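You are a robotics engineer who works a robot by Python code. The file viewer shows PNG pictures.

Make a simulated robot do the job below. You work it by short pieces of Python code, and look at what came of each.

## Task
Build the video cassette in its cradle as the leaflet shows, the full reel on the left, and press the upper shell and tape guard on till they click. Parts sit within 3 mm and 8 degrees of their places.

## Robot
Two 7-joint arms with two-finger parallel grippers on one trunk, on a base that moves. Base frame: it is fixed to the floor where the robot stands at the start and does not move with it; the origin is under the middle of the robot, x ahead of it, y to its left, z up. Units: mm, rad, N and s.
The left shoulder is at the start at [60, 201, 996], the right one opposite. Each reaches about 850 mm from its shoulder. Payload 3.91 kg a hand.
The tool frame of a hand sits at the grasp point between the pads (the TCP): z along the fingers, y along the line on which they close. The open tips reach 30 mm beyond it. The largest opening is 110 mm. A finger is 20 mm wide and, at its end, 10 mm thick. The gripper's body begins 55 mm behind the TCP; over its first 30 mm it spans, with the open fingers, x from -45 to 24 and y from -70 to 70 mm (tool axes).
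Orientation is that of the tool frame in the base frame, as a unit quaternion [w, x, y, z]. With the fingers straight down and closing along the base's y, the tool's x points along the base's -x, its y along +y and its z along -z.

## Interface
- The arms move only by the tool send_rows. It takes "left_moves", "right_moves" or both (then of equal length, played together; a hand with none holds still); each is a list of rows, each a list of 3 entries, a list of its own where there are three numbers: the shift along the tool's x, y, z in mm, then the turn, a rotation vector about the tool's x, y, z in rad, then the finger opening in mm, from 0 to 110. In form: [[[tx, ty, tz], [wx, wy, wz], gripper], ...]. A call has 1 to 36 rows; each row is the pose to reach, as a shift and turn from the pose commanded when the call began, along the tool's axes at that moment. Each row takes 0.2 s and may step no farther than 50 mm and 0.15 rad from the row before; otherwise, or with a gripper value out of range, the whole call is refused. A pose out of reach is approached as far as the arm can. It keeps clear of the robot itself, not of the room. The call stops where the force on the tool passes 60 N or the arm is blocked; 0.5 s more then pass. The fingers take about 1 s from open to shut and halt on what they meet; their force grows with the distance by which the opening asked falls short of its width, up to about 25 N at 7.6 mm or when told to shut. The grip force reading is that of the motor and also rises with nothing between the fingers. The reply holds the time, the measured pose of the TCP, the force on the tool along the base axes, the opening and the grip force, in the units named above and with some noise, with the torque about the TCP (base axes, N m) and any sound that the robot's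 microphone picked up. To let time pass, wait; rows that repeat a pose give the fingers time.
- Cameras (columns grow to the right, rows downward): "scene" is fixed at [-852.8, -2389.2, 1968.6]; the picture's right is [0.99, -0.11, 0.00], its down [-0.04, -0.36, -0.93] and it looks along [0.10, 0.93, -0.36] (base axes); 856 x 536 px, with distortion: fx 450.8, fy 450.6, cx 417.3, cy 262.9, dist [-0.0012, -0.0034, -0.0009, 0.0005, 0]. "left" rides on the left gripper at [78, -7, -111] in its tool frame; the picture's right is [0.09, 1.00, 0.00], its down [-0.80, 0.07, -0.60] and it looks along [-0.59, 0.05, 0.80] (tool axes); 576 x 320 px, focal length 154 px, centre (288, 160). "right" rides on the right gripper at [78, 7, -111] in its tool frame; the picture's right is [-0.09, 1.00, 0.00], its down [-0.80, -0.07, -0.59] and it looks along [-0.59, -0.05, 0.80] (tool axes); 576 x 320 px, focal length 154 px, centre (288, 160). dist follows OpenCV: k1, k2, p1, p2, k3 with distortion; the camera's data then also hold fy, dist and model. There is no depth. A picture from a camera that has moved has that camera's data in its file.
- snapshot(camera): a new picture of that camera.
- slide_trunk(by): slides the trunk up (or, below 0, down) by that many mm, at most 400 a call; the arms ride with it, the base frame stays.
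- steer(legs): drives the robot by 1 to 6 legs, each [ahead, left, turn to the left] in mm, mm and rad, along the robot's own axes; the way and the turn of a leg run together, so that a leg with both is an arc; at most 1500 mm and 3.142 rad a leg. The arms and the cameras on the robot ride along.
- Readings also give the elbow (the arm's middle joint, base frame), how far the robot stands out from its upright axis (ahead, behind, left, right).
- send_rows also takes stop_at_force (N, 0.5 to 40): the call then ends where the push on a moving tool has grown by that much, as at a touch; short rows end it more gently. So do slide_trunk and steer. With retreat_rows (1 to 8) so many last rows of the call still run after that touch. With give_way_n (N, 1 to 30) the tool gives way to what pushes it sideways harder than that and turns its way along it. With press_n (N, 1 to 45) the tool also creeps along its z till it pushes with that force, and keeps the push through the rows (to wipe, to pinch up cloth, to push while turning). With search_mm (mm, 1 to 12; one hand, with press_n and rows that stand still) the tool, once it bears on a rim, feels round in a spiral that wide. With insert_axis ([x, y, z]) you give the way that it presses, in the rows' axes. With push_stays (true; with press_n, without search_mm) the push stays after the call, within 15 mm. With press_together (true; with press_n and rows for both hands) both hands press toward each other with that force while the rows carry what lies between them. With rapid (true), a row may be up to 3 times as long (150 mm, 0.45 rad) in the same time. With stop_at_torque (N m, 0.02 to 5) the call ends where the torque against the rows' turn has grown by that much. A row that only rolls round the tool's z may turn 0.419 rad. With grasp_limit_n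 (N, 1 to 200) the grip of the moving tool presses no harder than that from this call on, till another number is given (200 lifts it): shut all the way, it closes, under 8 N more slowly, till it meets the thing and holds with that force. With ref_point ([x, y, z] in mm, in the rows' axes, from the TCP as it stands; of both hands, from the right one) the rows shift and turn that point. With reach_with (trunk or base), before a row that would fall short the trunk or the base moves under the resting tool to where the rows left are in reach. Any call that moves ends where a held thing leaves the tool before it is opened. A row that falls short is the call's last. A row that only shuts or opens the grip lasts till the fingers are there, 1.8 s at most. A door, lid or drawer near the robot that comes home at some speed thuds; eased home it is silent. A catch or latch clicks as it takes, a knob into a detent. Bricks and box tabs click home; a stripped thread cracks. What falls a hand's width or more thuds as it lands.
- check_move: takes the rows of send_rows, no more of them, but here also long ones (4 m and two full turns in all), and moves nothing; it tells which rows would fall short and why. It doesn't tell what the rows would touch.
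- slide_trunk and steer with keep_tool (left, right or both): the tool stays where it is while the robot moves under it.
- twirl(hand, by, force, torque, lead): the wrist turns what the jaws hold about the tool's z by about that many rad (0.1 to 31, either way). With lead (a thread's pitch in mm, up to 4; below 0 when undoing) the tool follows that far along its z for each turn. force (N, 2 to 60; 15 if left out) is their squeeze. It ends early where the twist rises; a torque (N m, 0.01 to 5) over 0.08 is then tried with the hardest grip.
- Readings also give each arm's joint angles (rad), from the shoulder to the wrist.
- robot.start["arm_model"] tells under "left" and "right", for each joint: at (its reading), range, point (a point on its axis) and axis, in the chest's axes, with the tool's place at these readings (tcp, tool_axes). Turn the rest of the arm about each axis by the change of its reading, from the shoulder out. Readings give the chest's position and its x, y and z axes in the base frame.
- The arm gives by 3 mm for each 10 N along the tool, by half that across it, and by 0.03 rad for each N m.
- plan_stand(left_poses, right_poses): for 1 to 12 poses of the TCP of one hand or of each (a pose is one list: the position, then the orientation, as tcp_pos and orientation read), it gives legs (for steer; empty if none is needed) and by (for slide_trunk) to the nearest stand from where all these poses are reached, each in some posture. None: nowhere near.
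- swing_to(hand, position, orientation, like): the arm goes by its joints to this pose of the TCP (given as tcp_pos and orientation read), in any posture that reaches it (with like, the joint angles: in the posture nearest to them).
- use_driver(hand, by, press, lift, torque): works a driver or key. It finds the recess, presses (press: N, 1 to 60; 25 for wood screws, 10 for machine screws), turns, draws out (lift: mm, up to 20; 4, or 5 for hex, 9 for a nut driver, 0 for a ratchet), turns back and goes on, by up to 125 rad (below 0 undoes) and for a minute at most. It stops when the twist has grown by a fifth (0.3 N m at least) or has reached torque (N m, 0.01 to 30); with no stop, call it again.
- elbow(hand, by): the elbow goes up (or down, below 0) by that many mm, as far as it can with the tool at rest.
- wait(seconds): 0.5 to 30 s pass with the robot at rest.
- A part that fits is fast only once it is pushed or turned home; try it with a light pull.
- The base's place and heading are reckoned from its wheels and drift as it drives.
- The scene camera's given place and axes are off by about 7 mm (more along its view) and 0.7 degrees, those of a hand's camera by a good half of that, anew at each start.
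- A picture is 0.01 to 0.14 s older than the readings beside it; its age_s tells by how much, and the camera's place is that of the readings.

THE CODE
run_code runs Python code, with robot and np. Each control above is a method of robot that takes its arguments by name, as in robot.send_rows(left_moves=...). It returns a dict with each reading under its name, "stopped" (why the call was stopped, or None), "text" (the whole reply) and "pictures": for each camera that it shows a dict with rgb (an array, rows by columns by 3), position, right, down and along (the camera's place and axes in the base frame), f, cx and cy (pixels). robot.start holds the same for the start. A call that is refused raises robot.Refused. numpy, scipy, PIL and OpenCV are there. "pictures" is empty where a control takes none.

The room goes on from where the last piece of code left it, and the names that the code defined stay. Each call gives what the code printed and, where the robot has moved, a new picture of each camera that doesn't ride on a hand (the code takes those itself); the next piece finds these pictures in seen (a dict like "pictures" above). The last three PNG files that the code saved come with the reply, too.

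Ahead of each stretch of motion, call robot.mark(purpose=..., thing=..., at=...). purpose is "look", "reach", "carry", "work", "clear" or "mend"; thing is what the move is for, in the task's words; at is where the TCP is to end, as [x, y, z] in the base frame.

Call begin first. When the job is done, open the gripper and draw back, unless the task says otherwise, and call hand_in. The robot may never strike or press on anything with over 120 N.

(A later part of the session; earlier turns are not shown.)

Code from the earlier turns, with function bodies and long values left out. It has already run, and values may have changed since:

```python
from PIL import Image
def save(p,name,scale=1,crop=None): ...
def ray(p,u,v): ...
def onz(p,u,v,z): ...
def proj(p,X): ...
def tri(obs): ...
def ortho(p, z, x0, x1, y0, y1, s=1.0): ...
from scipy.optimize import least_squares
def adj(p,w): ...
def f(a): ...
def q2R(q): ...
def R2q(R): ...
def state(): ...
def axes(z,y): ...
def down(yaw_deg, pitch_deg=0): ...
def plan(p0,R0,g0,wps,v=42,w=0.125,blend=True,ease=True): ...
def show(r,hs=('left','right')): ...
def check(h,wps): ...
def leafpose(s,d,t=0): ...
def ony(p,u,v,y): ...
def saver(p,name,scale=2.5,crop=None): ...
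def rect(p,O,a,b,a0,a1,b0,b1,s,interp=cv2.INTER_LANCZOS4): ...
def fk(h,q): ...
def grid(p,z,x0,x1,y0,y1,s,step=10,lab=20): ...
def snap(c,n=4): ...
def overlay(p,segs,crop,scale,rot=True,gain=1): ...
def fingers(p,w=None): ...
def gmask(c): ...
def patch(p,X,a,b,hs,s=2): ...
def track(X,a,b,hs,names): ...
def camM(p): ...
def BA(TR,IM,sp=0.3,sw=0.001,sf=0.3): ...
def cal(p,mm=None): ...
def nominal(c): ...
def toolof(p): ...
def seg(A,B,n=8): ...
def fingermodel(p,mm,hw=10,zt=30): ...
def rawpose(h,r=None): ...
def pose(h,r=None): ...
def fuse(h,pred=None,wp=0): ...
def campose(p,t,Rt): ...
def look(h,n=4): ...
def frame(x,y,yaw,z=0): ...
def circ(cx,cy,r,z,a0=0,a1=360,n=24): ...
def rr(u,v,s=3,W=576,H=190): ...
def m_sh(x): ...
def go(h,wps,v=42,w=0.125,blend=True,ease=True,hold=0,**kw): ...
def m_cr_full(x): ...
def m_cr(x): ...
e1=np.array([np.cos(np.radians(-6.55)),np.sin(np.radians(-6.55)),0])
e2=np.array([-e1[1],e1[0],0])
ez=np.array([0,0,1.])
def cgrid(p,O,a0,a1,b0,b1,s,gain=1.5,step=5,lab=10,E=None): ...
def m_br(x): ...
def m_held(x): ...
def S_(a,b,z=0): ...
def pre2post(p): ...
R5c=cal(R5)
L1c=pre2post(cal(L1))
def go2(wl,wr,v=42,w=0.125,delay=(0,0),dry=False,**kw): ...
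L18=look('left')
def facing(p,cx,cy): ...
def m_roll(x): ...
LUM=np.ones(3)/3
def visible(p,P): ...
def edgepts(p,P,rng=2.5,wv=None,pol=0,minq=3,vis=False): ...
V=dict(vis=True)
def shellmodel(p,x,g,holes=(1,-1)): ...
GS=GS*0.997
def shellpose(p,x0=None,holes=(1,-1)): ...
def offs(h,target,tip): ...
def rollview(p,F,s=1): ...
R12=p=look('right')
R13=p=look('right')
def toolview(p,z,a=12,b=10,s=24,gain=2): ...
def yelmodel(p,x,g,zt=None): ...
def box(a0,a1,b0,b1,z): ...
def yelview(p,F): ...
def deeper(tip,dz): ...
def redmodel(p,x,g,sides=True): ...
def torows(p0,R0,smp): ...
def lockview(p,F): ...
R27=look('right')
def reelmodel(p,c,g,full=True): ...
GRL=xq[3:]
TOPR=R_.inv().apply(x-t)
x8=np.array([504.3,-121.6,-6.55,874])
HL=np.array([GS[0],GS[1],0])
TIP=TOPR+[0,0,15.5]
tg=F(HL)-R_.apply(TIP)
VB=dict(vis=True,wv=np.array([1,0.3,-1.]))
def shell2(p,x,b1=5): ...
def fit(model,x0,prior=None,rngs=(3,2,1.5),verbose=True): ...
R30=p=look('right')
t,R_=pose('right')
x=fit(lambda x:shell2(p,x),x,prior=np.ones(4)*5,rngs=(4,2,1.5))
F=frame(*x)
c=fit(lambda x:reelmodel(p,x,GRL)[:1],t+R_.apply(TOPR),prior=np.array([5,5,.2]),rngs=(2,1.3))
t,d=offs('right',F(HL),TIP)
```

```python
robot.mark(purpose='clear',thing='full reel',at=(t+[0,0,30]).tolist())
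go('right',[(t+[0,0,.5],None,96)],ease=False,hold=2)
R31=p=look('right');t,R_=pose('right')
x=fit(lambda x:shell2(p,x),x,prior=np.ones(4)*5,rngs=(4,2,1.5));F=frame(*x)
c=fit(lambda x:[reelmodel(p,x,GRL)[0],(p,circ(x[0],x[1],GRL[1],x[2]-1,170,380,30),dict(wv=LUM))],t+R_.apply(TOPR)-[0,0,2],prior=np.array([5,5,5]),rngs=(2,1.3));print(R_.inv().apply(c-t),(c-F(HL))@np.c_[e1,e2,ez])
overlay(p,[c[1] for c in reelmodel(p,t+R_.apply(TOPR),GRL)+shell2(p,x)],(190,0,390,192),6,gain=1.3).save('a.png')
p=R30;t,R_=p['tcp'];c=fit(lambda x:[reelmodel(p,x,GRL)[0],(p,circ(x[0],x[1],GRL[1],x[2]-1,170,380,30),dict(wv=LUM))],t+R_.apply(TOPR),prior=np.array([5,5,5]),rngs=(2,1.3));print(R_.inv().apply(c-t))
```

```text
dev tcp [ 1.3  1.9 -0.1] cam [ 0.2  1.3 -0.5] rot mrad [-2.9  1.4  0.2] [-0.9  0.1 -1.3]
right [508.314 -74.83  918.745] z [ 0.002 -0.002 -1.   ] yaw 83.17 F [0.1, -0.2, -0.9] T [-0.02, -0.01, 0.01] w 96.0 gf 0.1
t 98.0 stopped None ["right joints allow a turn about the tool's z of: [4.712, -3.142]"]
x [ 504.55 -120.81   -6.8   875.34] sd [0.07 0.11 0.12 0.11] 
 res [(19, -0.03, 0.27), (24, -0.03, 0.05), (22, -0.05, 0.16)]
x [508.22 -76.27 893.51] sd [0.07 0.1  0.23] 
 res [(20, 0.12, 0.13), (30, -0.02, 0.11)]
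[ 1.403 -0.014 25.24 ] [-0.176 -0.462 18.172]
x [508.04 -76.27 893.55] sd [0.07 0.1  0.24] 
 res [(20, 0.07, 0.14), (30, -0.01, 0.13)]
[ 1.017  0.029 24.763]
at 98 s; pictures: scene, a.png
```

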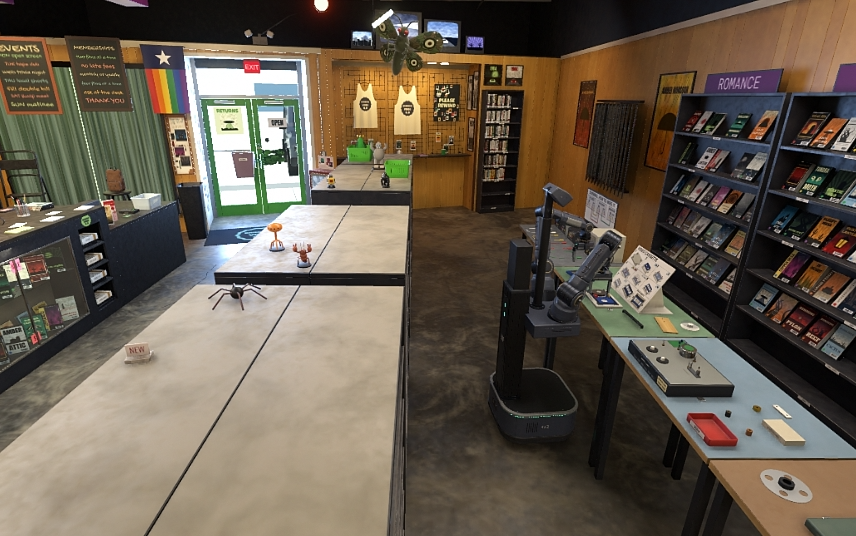

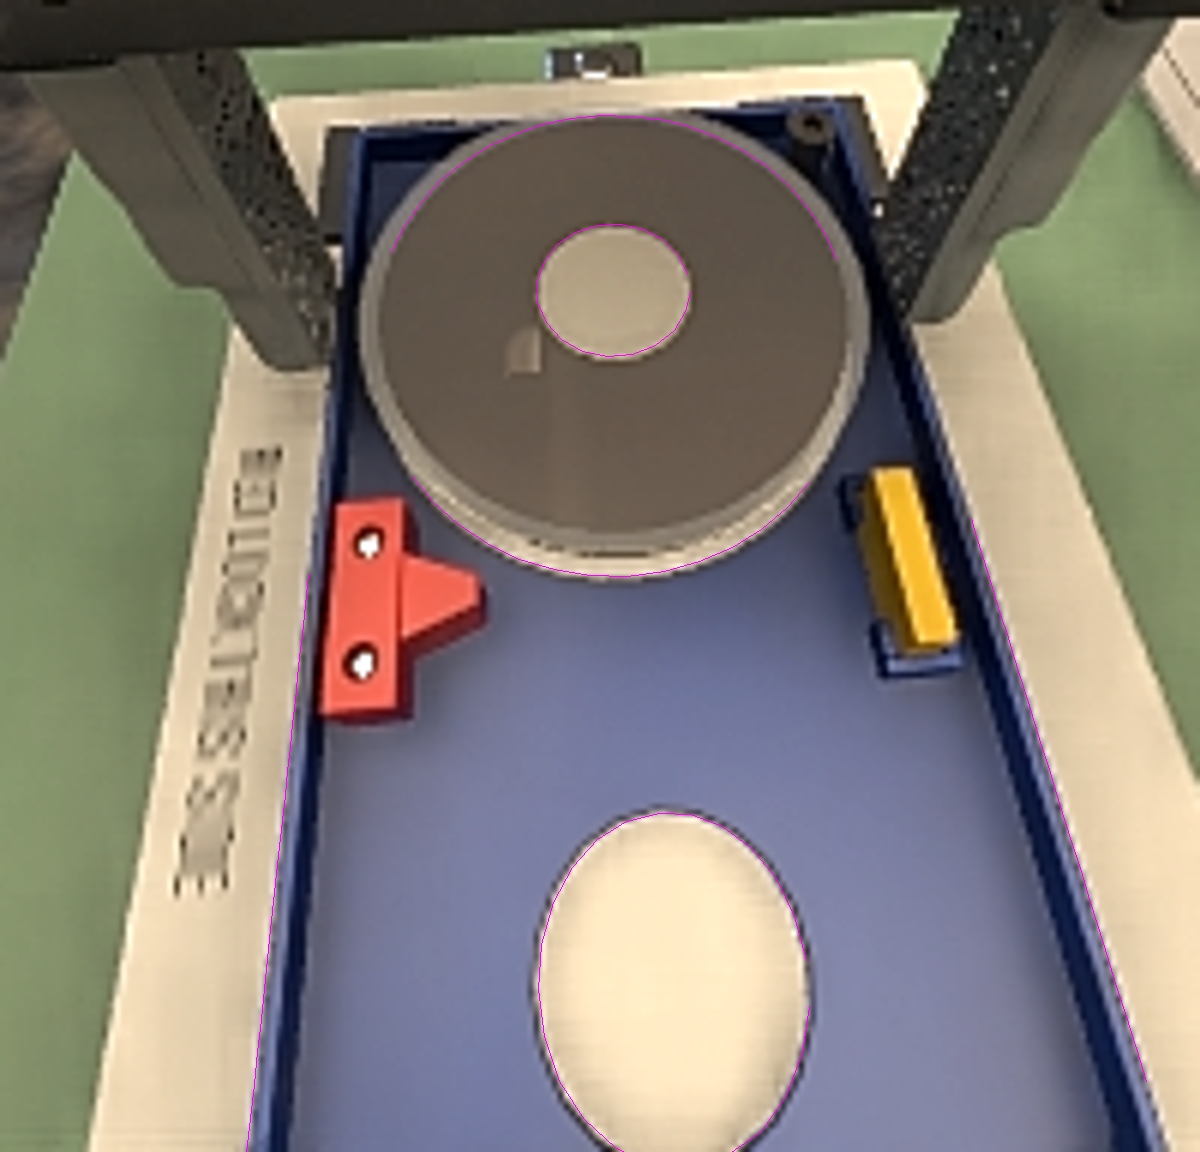

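```python
def vview(p,O,a,a0,a1,z0,z1,s,gain=1.3):
    return cgrid(p,O,z0,z1,a0,a1,s,gain,2,4,E=(ez,a))
Fc=frame(505.6,-122,-6.5,872.3)
ims=[vview(q,Fc([0,-114.6,0]),-e1,-84,-24,-24,10,14) for q in(R12,R13,R5c)]
ims2=[vview(q,Fc([0,-114.6,0]),-e1,-84,-24,-24,10,14) for q in(R27,)]+[vview(q,Fc([0,114.6,0]),e1,24,84,-24,10,14) for q in(L1c,L18)]
Image.fromarray(np.hstack([np.vstack(ims),np.vstack(ims2)])).save('a.png')
saver(R12,'b.png',3,(0,0,576,190))
```

```text
at 98 s; pictures: a.png, b.png
```

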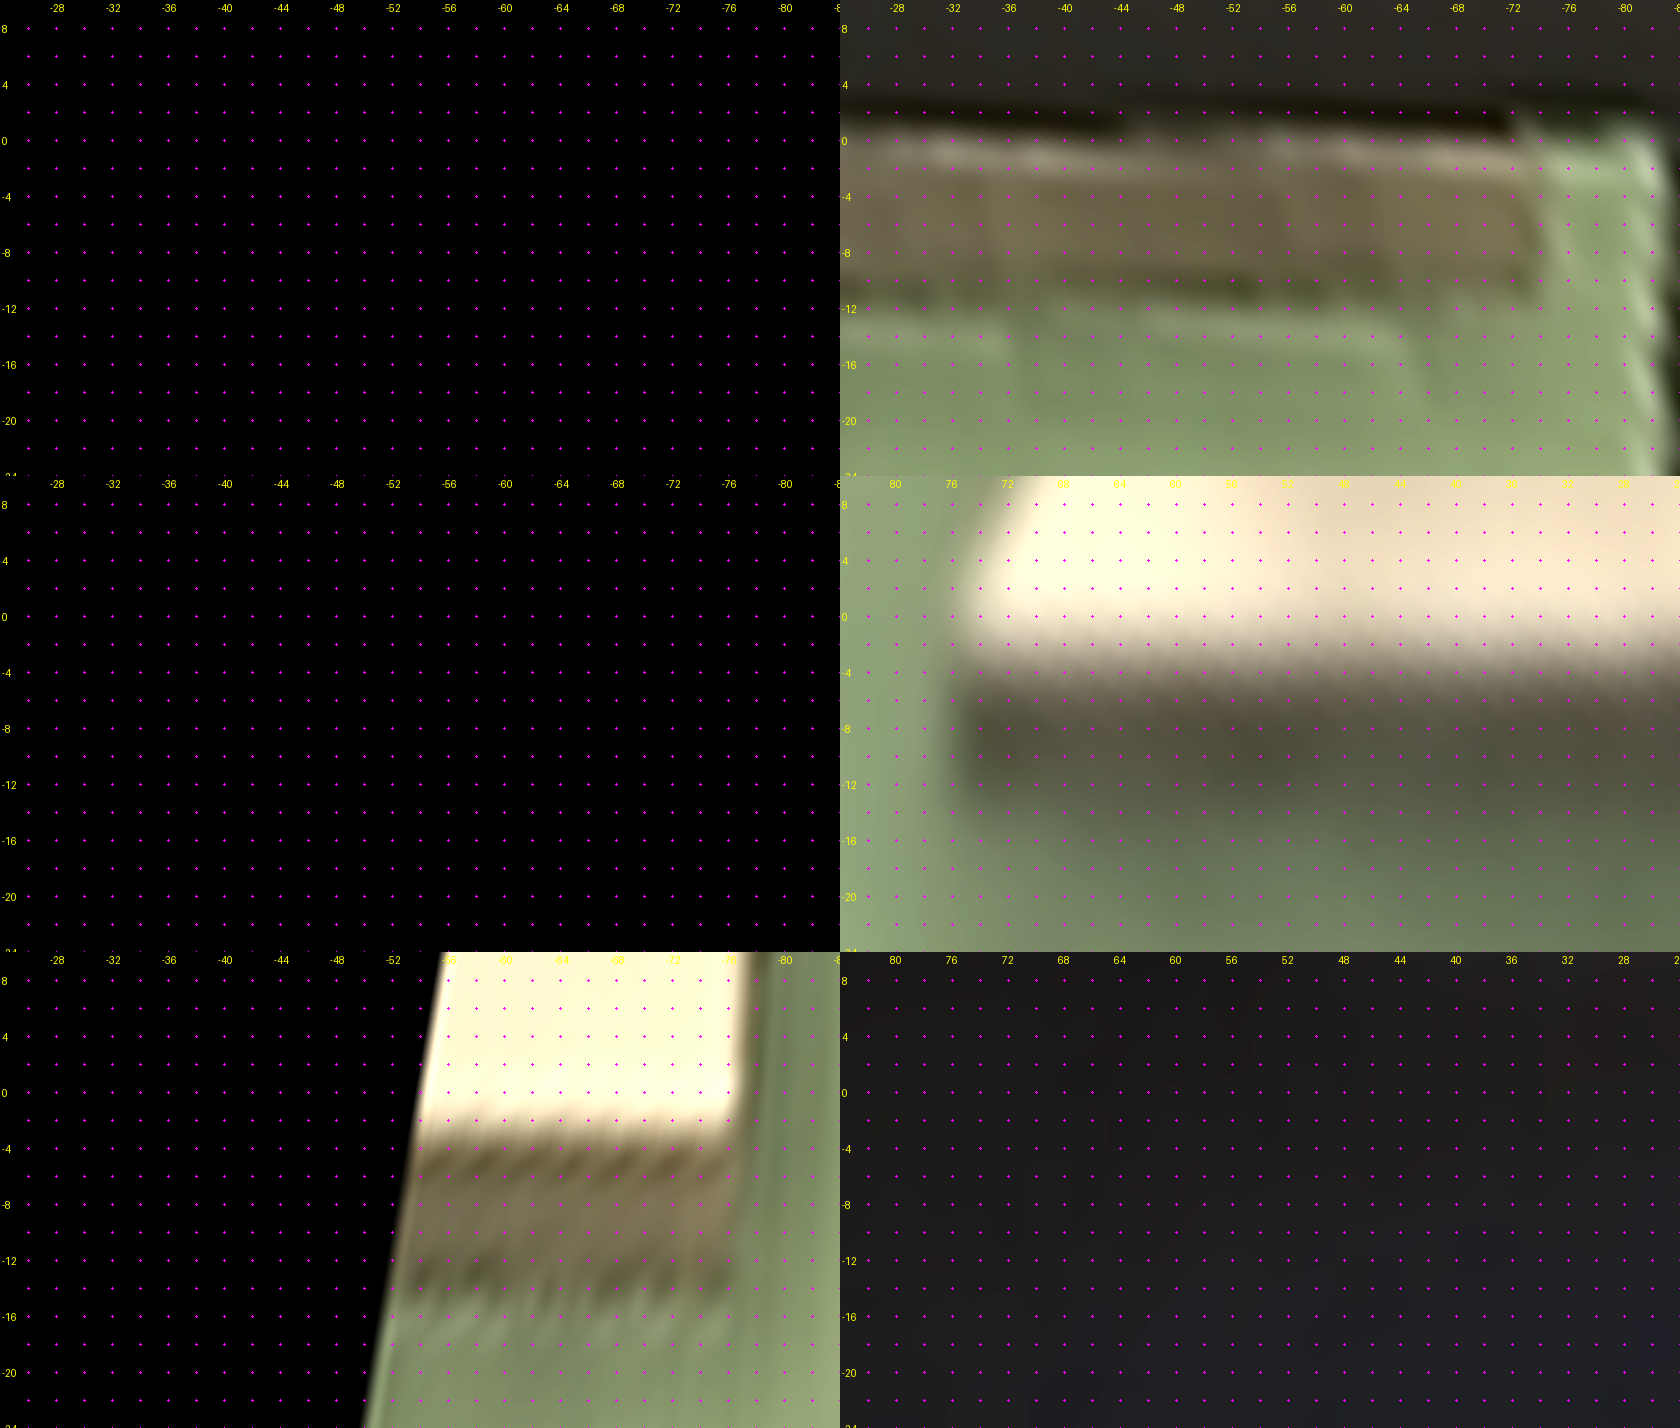

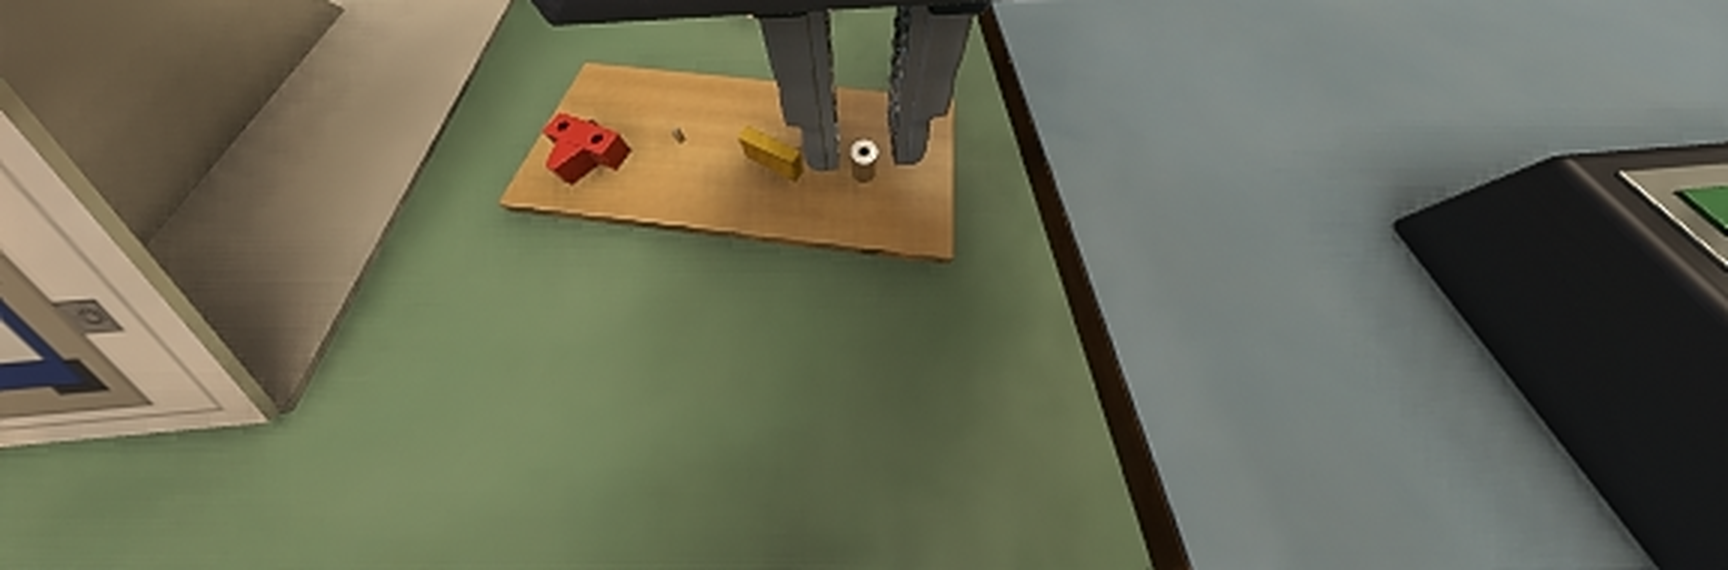

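```python
E0=onz(R5c,*rr(713,123,12,325,192),877.7);print(E0)
t,R_=pose('right')
wp=[(t+[0,0,30],None,98),([560,-400,975],down(78),98),([E0[0]-30,E0[1]+5,965],down(70),98),([E0[0],E0[1],928],down(70),98)]
check('right',wp+[([E0[0],E0[1],902],None,98)])
```

```text
[ 797.571 -489.903  877.7  ]
18 every row is in reach
at 98 s; pictures: scene
```

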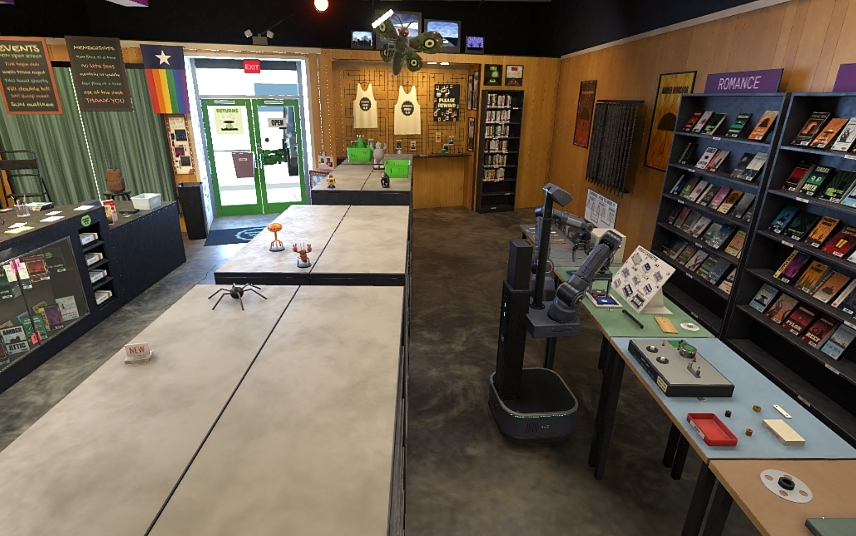

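```python
robot.mark(purpose='reach',thing='empty reel',at=[E0[0],E0[1],902.5])
go('right',[(t+[0,0,30],None,98),([560,-400,975],down(83.4),98),([E0[0]-30,E0[1]+5,960],None,98),([E0[0],E0[1],926],None,98)])
R32=p=look('right')
GW=dict(vis=True,wv=np.array([-1,1,0.]),minq=2)
def emodel(p,c):
    rh,rt,rf,hl=GRL;a=facing(p,c[0],c[1])
    return [(p,circ(c[0],c[1],rh,c[2],0,345,20),dict(wv=LUM)),(p,circ(c[0],c[1],rf,c[2]-hl,a-60,a+60,18),GW),(p,circ(c[0],c[1],rf,c[2]-hl+1.3,a+85,a+275,28),GW)]
xe=fit(lambda x:emodel(p,x),E0,prior=np.ones(3)*5,rngs=(4,2,1.3))
overlay(p,[c[1] for c in emodel(p,xe)],(220,75,360,185),10,gain=1.2).save('a.png')
```

```text
dev tcp [ 2.8  2.7 -0.4] cam [1.8 2.  0.1] rot mrad [ 2.8 -0.2  2. ] [ 2.9 -0.1  1.6]
right [ 798.893 -488.573  925.922] z [ 0.     0.002 -1.   ] yaw 83.46 F [-0.5, 0.1, 0.0] T [0.02, -0.01, 0.0] w 98.9 gf 0.1
t 102.6 stopped None ["right joints allow a turn about the tool's z of: [4.712, -1.396]"]
x [ 795.99 -489.92  877.87] sd [0.07 0.11 0.24] 
 res [(20, -0.06, 0.14), (18, -0.01, 0.13), (28, 0.04, 0.23)]
at 103 s; pictures: scene, a.png
```

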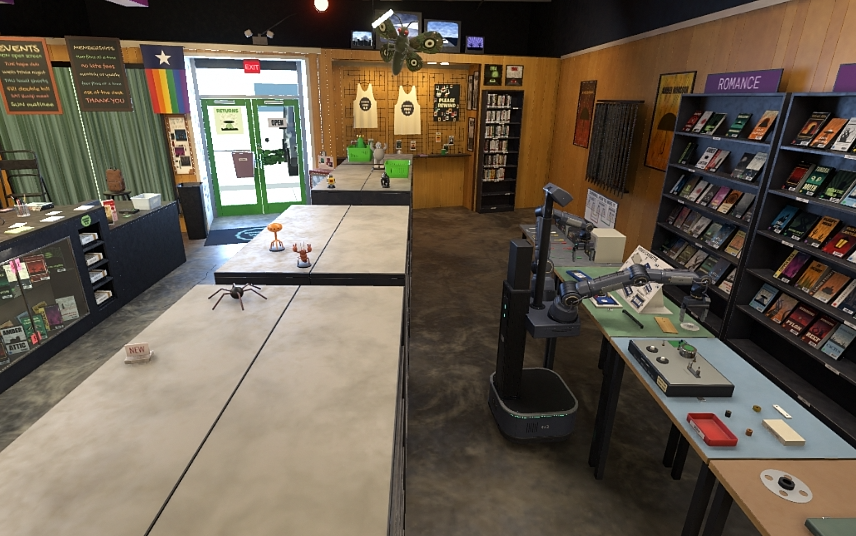

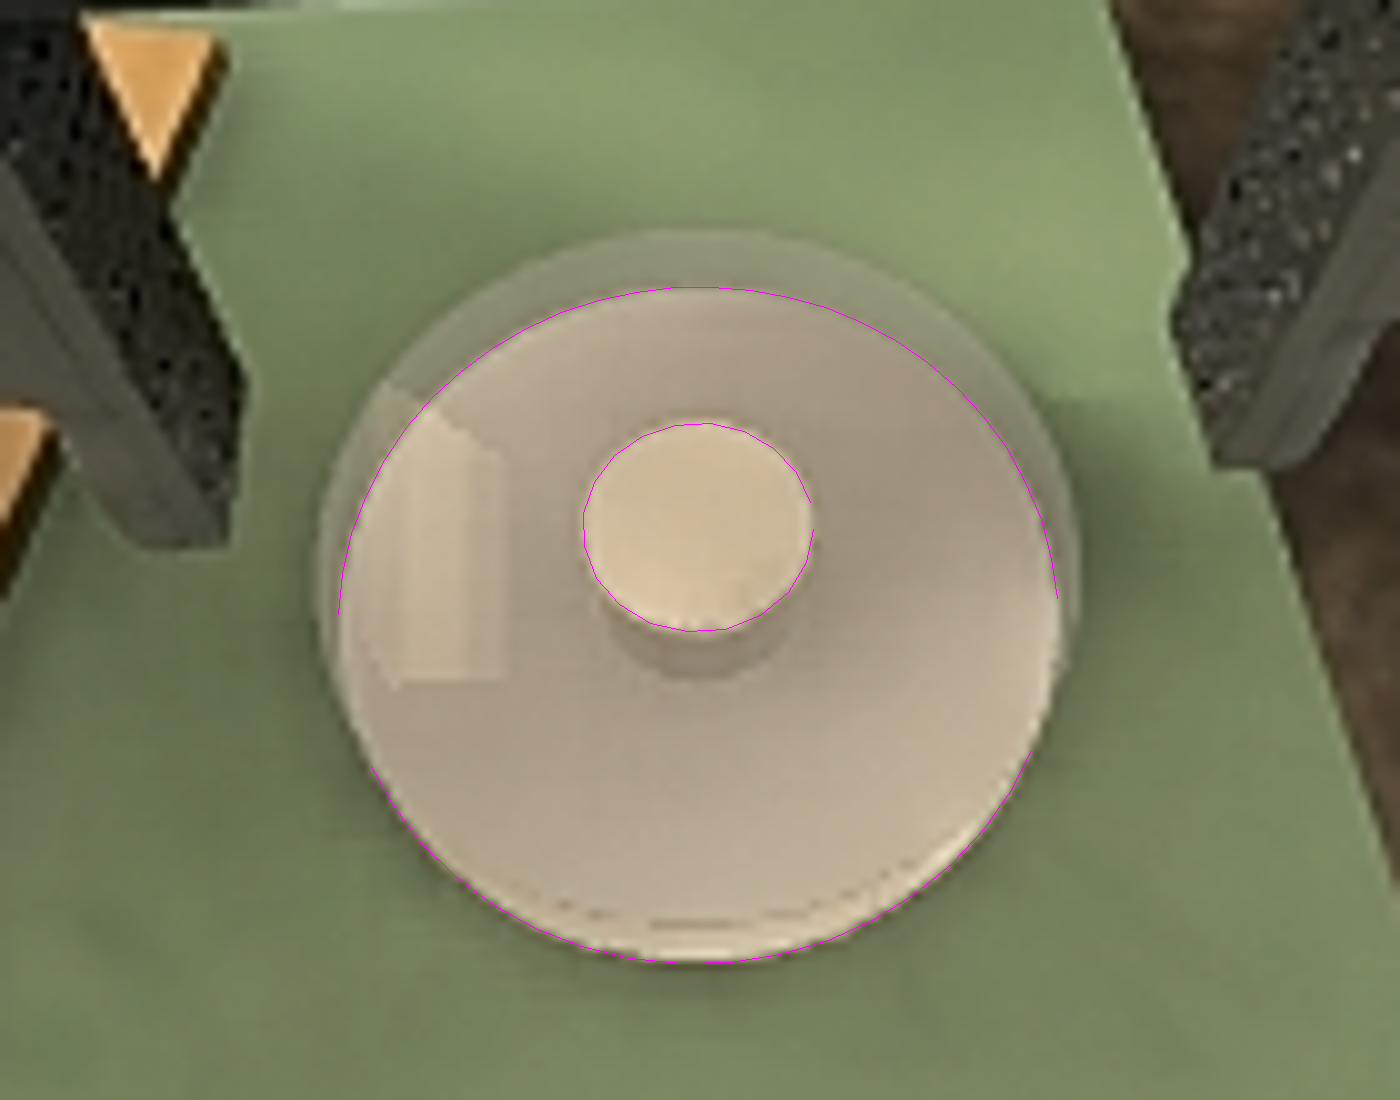

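```python
go('right',[([xe[0],xe[1],xe[2]+25.8],None,96)],v=12)
p=look('right');x=fit(lambda x:emodel(p,x),xe,prior=np.ones(3)*5,rngs=(3,1.3))
t,R_=pose('right');q=R_.inv().apply(x-t);print(q)
if abs(q[0])<3 and 24<q[2]<27:
    go('right',[(None,None,76)],ease=False)
    R33=p=look('right');x=fit(lambda x:emodel(p,x),x,prior=np.ones(3)*5,rngs=(3,1.3))
    t,R_=pose('right');TOPR=R_.inv().apply(x-t);print(TOPR)
overlay(p,[c[1] for c in emodel(p,x)],(220,80,360,185),10,gain=1.2).save('a.png')
```

```text
dev tcp [ 1.7  0.  -0.9] cam [ 0.3  1.1 -0. ] rot mrad [1.3 2.7 1. ] [-0.7  2.5  0.5]
right [ 796.242 -489.773  903.56 ] z [-0.001  0.002 -1.   ] yaw 83.47 F [-0.7, -0.3, 0.2] T [-0.01, -0.02, 0.01] w 95.9 gf 0.1
t 103.7 stopped None ["right joints allow a turn about the tool's z of: [4.887, -1.396]"]
x [ 796.17 -489.65  876.97] sd [0.09 0.11 0.22] 
 res [(20, -0.06, 0.22), (18, -0.02, 0.16), (27, 0.07, 0.2)]
[-0.073  0.067 26.586]
  dev tcp [ 1.7 -0.2 -0.5] cam [0.2 0.8 0.3] rot mrad [1.3 2.1 0.8] [-0.9  2.9  0.2]
right [ 796.468 -489.704  903.546] z [-0.001  0.002 -1.   ] yaw 83.48 F [0.0, 0.0, -0.2] T [0.02, 0.01, 0.03] w 84.4 gf 19.8
t 104.7 stopped None ["right joints allow a turn about the tool's z of: [4.887, -1.396]"]
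x [ 796.57 -489.29  877.28] sd [0.08 0.11 0.23] 
 res [(18, -0.07, 0.39), (18, -0.02, 0.15), (23, 0.01, 0.24)]
[-0.376 -0.087 26.265]
at 105 s; pictures: scene, a.png
```

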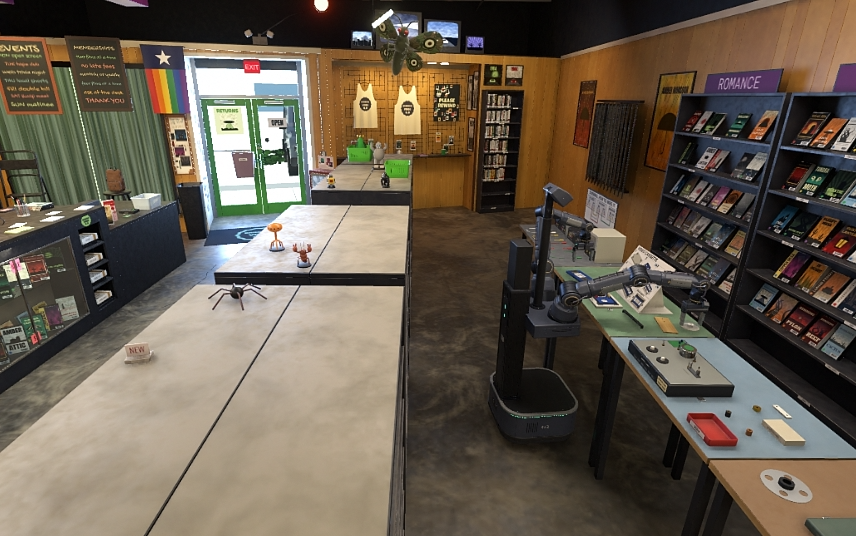

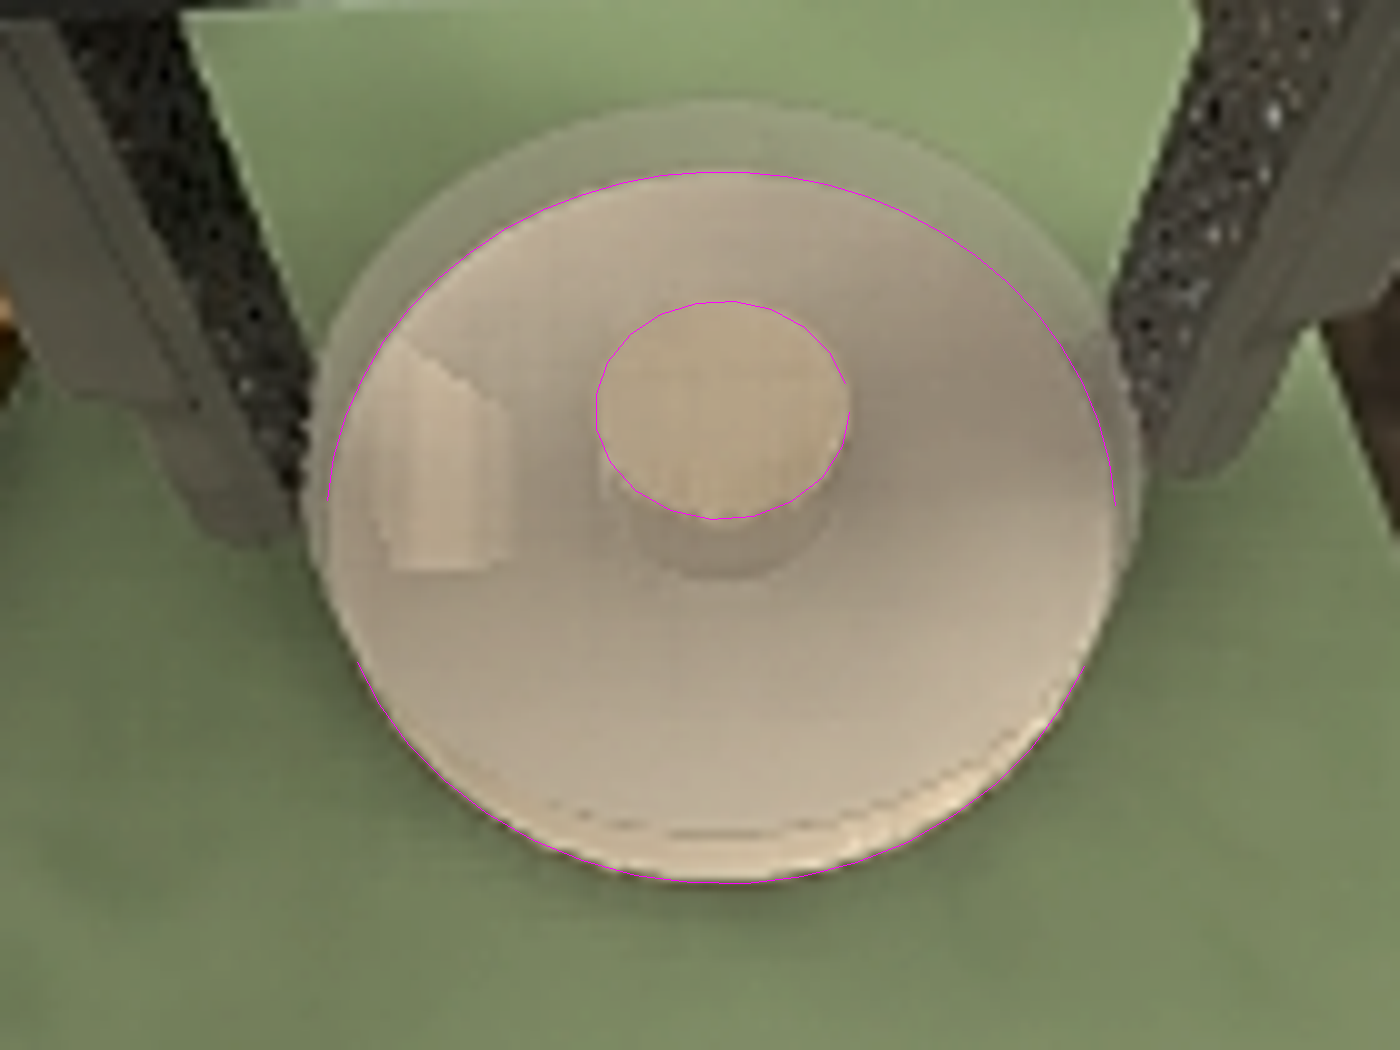

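```python
HR=np.array([GS[0],-GS[1],0]);TIP=TOPR+[0,0,17.3];F=frame(504.5,-121.2,-6.65,874.8)
t,R_=pose('right');tg=F(HR)-R_.apply(TIP)
robot.mark(purpose='carry',thing='empty reel',at=tg.tolist())
go('right',[(t+[-5,0,35],None,None),([560,-410,965],None,None),(tg+[5,-30,36],None,None),(tg+[0,0,21],None,None)],v=36)
R34=p=look('right');t,R_=pose('right')
c=fit(lambda x:emodel(p,x)[:1],t+R_.apply(TOPR),prior=np.array([5,5,.2]),rngs=(2,1.3));print(R_.inv().apply(c-t))
def shell3(p,x):
    F=frame(*x);ha,hb,hr,W,Lh,H,ft=GS
    return [(p,F(seg([-27,-Lh,H],[27,-Lh,H],20)),VB)]+[(p,F(seg([s*W,-89,H],[s*W,-58,H],20)),VB) for s in(1,-1)]
x=fit(lambda x:shell3(p,x),[504.5,-121.2,-6.65,874.8],prior=np.array([5,5,.3,5]),rngs=(4,2,1.5));F=frame(*x)
t,d=offs('right',F(HR),TIP)
overlay(p,[c[1] for c in emodel(p,t+R_.apply(TOPR))+shell3(p,x)],(190,0,390,192),6,gain=1.2).save('a.png')
```

```text
dev tcp [ 0.1 -2.  -1.4] cam [-0.7 -1.8 -0. ] rot mrad [1.2 1.5 0.7] [0.4 0.6 1. ]
right [ 497.609 -167.388  938.967] z [-0.002  0.002 -1.   ] yaw 83.5 F [0.3, 1.0, -0.1] T [-0.01, -0.01, -0.01] w 84.4 gf 20.0
t 109.1 stopped None ["right joints allow a turn about the tool's z of: [5.061, -3.142]"]
x [ 497.74 -166.93  912.7 ] sd [0.13 0.22 0.2 ] 
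 res [(16, -0.03, 0.32)]
[-0.414 -0.128 26.264]
x [ 504.93 -122.41   -6.53  875.12] sd [0.28 0.1  0.22 0.3 ] 
 res [(20, 0.02, 0.16), (19, 0.05, 0.23), (12, -0.03, 0.49)]
offset e1,e2,z [  0.708  -0.067 -20.281]
at 109 s; pictures: scene, a.png
```

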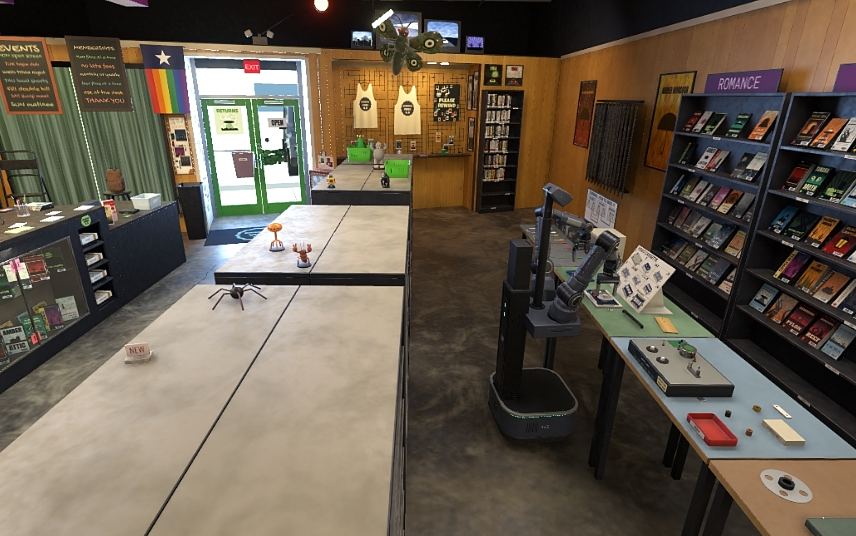

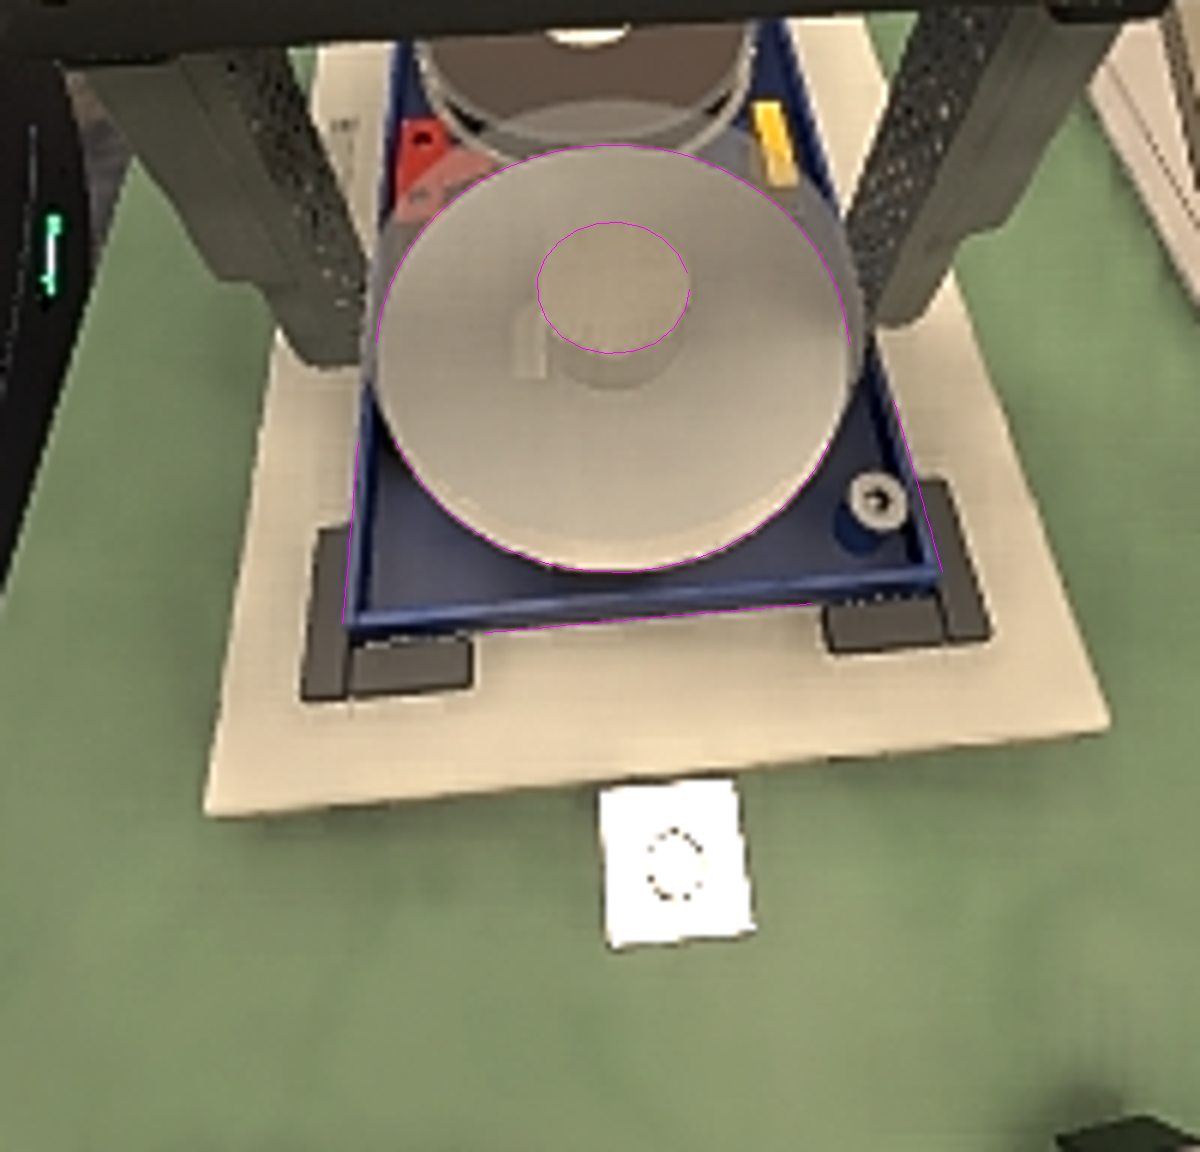

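```python
def shell3(p,x):
    F=frame(*x);ha,hb,hr,W,Lh,H,ft=GS
    return [(p,F(seg([-27,-Lh,-1.8],[27,-Lh,-1.8],20)),VB)]+[(p,F(seg([s*W,-89,H],[s*W,-58,H],20)),VB) for s in(1,-1)]+[(p,F(circ(40.8,-80.5,4.7,16,0,340,12)),dict(wv=LUM))]
x=fit(lambda x:shell3(p,x),[504.9,-120.2,-6.6,875],prior=np.array([5,5,.3,5]),rngs=(3,2,1.5));F=frame(*x)
t,d=offs('right',F(HR),TIP)
if np.hypot(d[0],d[1])<4:
    r=go('right',[(t+[d[0],d[1],-2.5]-0.2*e2,None,None),(t+d-0.2*e2+[0,0,-3.5],None,None)],v=3.5,stop_at_force=3.5)
    R35=p=look('right');t,R_=pose('right')
    x=fit(lambda x:shell3(p,x),x,prior=np.array([5,5,.3,5]),rngs=(3,2,1.5));F=frame(*x)
    t,d=offs('right',F(HR),TIP)
overlay(p,[c[1] for c in emodel(p,t+R_.apply(TOPR))+shell3(p,x)],(200,50,380,192),8,gain=1.2).save('a.png')
```

```text
x [ 505.28 -119.96   -6.68  875.01] sd [0.21 0.09 0.17 0.24] 
 res [(20, 0.03, 0.14), (18, -0.06, 0.26), (12, 0.0, 0.25), (12, -0.19, 0.19)]
offset e1,e2,z [  0.655   2.411 -20.388]
  dev tcp [ 0.5 -1.6  2.6] cam [-1.8 -1.9  4.3] rot mrad [0.8 0.9 0.2] [-2.6 -0.8 -0.1]
right [ 497.872 -167.009  918.528] z [-0.002  0.001 -1.   ] yaw 83.51 F [0.3, -0.1, -0.4] T [0.02, -0.02, 0.01] w 84.4 gf 19.9
t 111.4 stopped stopped in row 9 (right hand): the force on the tool changed by as much as was asked; the commanded pose now lies on the row's line, as far along as the tool got ["right joints allow a turn about the tool's z of: [5.061, -2.967]", "stopped in row 9 (right hand): the force on the tool changed by as much as was asked; the commanded pose now lies on the row's line, as far along as the tool got"]
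x [ 504.81 -121.06   -6.77  875.37] sd [0.2  0.08 0.16 0.19] 
 res [(20, -0.01, 0.13), (19, 0.02, 0.25), (20, -0.02, 0.34), (12, -0.2, 0.12)]
offset e1,e2,z [0.019 0.905 0.403]
at 111 s; pictures: scene, a.png
```

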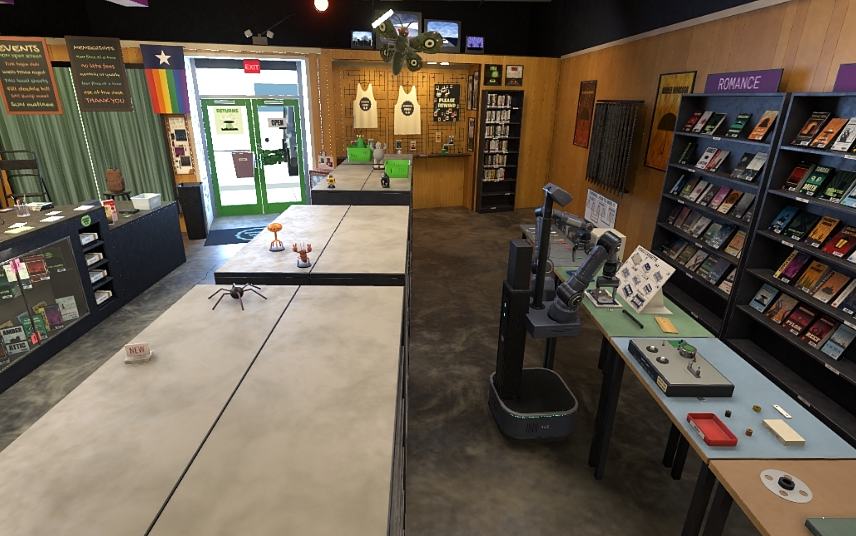

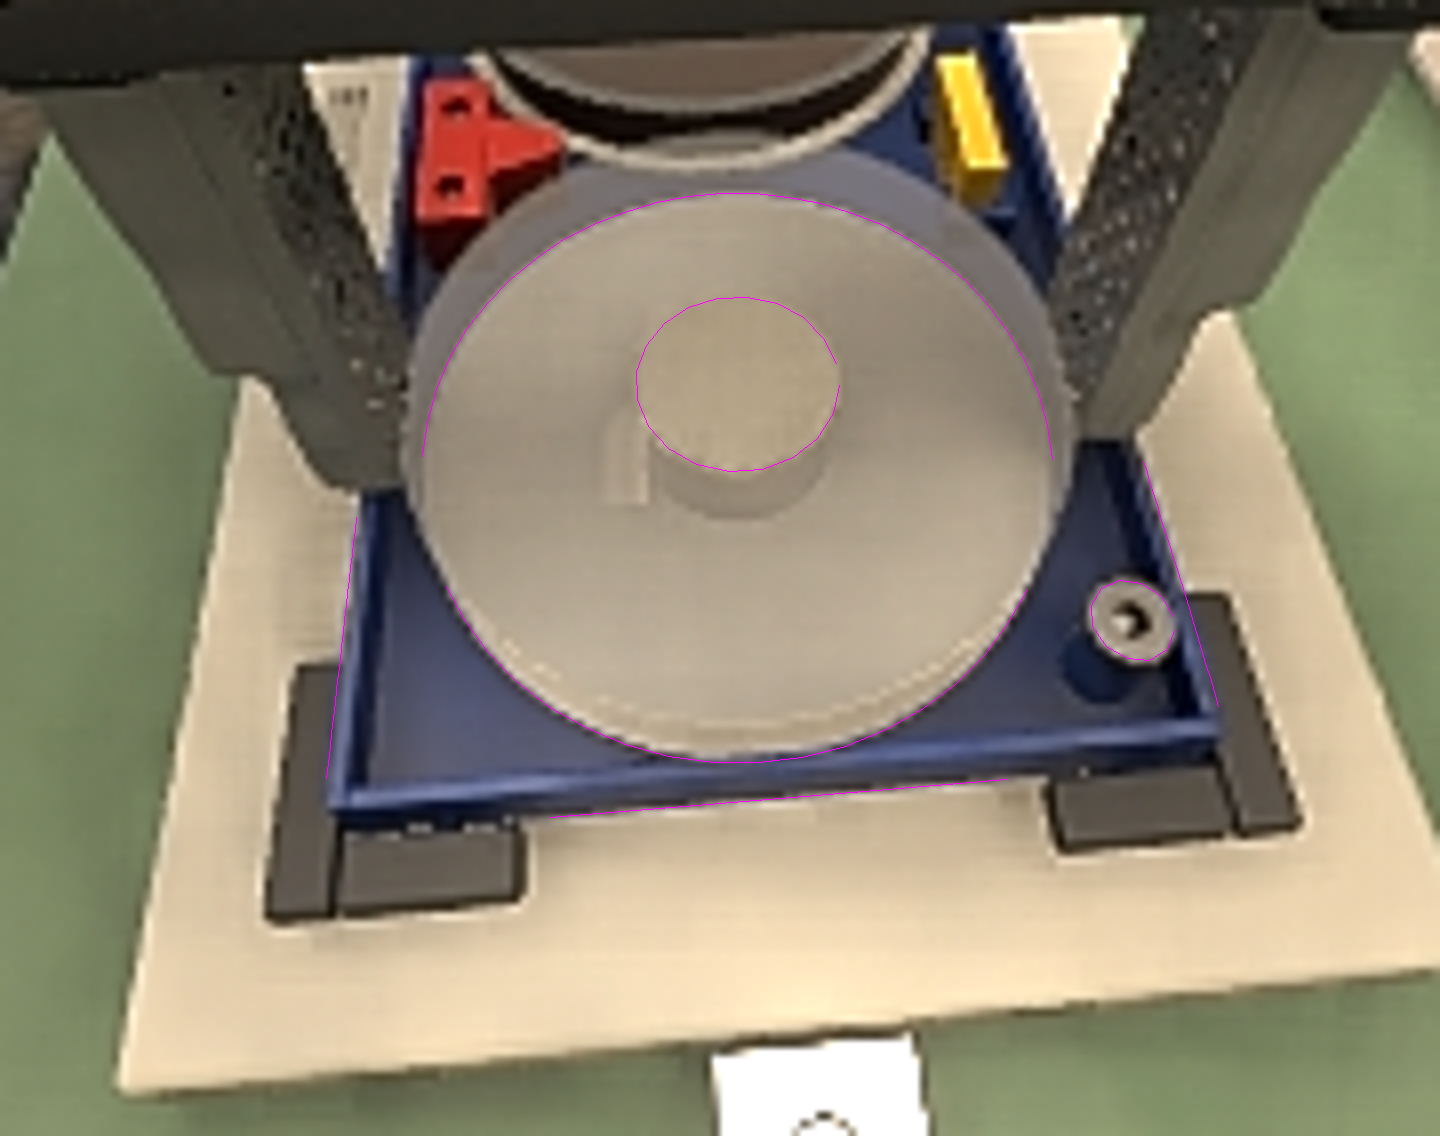

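```python
r=go('right',[(t+0.9*e2,None,None)],ease=False,hold=1,stop_at_force=4)
p=look('right');x=fit(lambda x:shell3(p,x),x,prior=np.array([5,5,.3,5]),rngs=(3,2,1.5));F=frame(*x);t,d=offs('right',F(HR),TIP)
def emodel2(p,c):
    rh,rt,rf,hl=GRL;a=facing(p,c[0],c[1])
    return [(p,circ(c[0],c[1],rf,c[2]-hl,a+s*25,a+s*55,12),VB) for s in(1,-1)]+[(p,circ(c[0],c[1],rf,c[2]-hl+1.3,a+110,a+250,28),VB)]
t,R_=pose('right');c=fit(lambda x:emodel2(p,x),t+R_.apply(TOPR),prior=np.ones(3)*5,rngs=(2,1.3));print(R_.inv().apply(c-t),(c-F(HR))@np.c_[e1,e2,ez])
robot.mark(purpose='clear',thing='empty reel',at=(t+[0,0,30]).tolist())
go('right',[(t+[0,0,.5],None,96)],ease=False,hold=2)
R36=p=look('right');t,R_=pose('right')
x=fit(lambda x:shell3(p,x),x,prior=np.array([5,5,.3,5]),rngs=(3,2,1.5));F=frame(*x)
c=fit(lambda x:emodel2(p,x),t+R_.apply(TOPR),prior=np.ones(3)*5,rngs=(2,1.3));print(R_.inv().apply(c-t),(c-F(HR))@np.c_[e1,e2,ez])
overlay(p,[c[1] for c in emodel2(p,c)],(200,50,380,192),8,gain=1.2).save('a.png')
```

```text
dev tcp [ 1.  -0.7 -0.7] cam [-1.2 -0.9  1. ] rot mrad [1.7 0.8 0.1] [-1.7 -0.7 -0.1]
right [ 497.947 -166.313  918.565] z [-0.002  0.001 -1.   ] yaw 83.51 F [0.4, 0.1, -0.5] T [-0.01, -0.03, 0.0] w 84.4 gf 19.8
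t 112.0 stopped None ["right joints allow a turn about the tool's z of: [5.061, -2.967]"]
x [ 505.04 -120.51   -6.89  875.23] sd [0.19 0.07 0.14 0.2 ] 
 res [(20, 0.02, 0.12), (18, -0.03, 0.27), (20, -0.05, 0.34), (12, -0.19, 0.13)]
offset e1,e2,z [0.109 0.775 0.234]
x [ 498.08 -165.6   891.73] sd [0.07 0.09 0.17] 
 res [(12, 0.01, 0.08), (12, 0.02, 0.08), (28, 0.01, 0.08)]
[-0.696 -0.109 26.832] [-0.054 -0.472 16.499]
  dev tcp [ 0.9  1.6 -0.2] cam [-1.7  1.3  0.5] rot mrad [-1.   3.8  0.2] [-1.1  0.9  2.1]
right [ 497.845 -165.95   919.108] z [-0.002  0.001 -1.   ] yaw 83.52 F [0.3, -0.1, -0.7] T [-0.02, 0.02, -0.01] w 96.1 gf 0.1
t 113.2 stopped None ["right joints allow a turn about the tool's z of: [5.061, -3.142]"]
x [ 504.98 -120.72   -6.84  875.24] sd [0.21 0.08 0.16 0.21] 
 res [(20, 0.04, 0.15), (19, -0.02, 0.28), (20, -0.02, 0.36), (12, -0.24, 0.15)]
x [ 498.   -165.22  891.39] sd [0.07 0.09 0.17] 
 res [(12, 0.02, 0.08), (12, 0.03, 0.1), (28, 0.0, 0.1)]
[-0.719 -0.145 27.715] [-0.173  0.108 16.157]
at 113 s; pictures: scene, a.png
```

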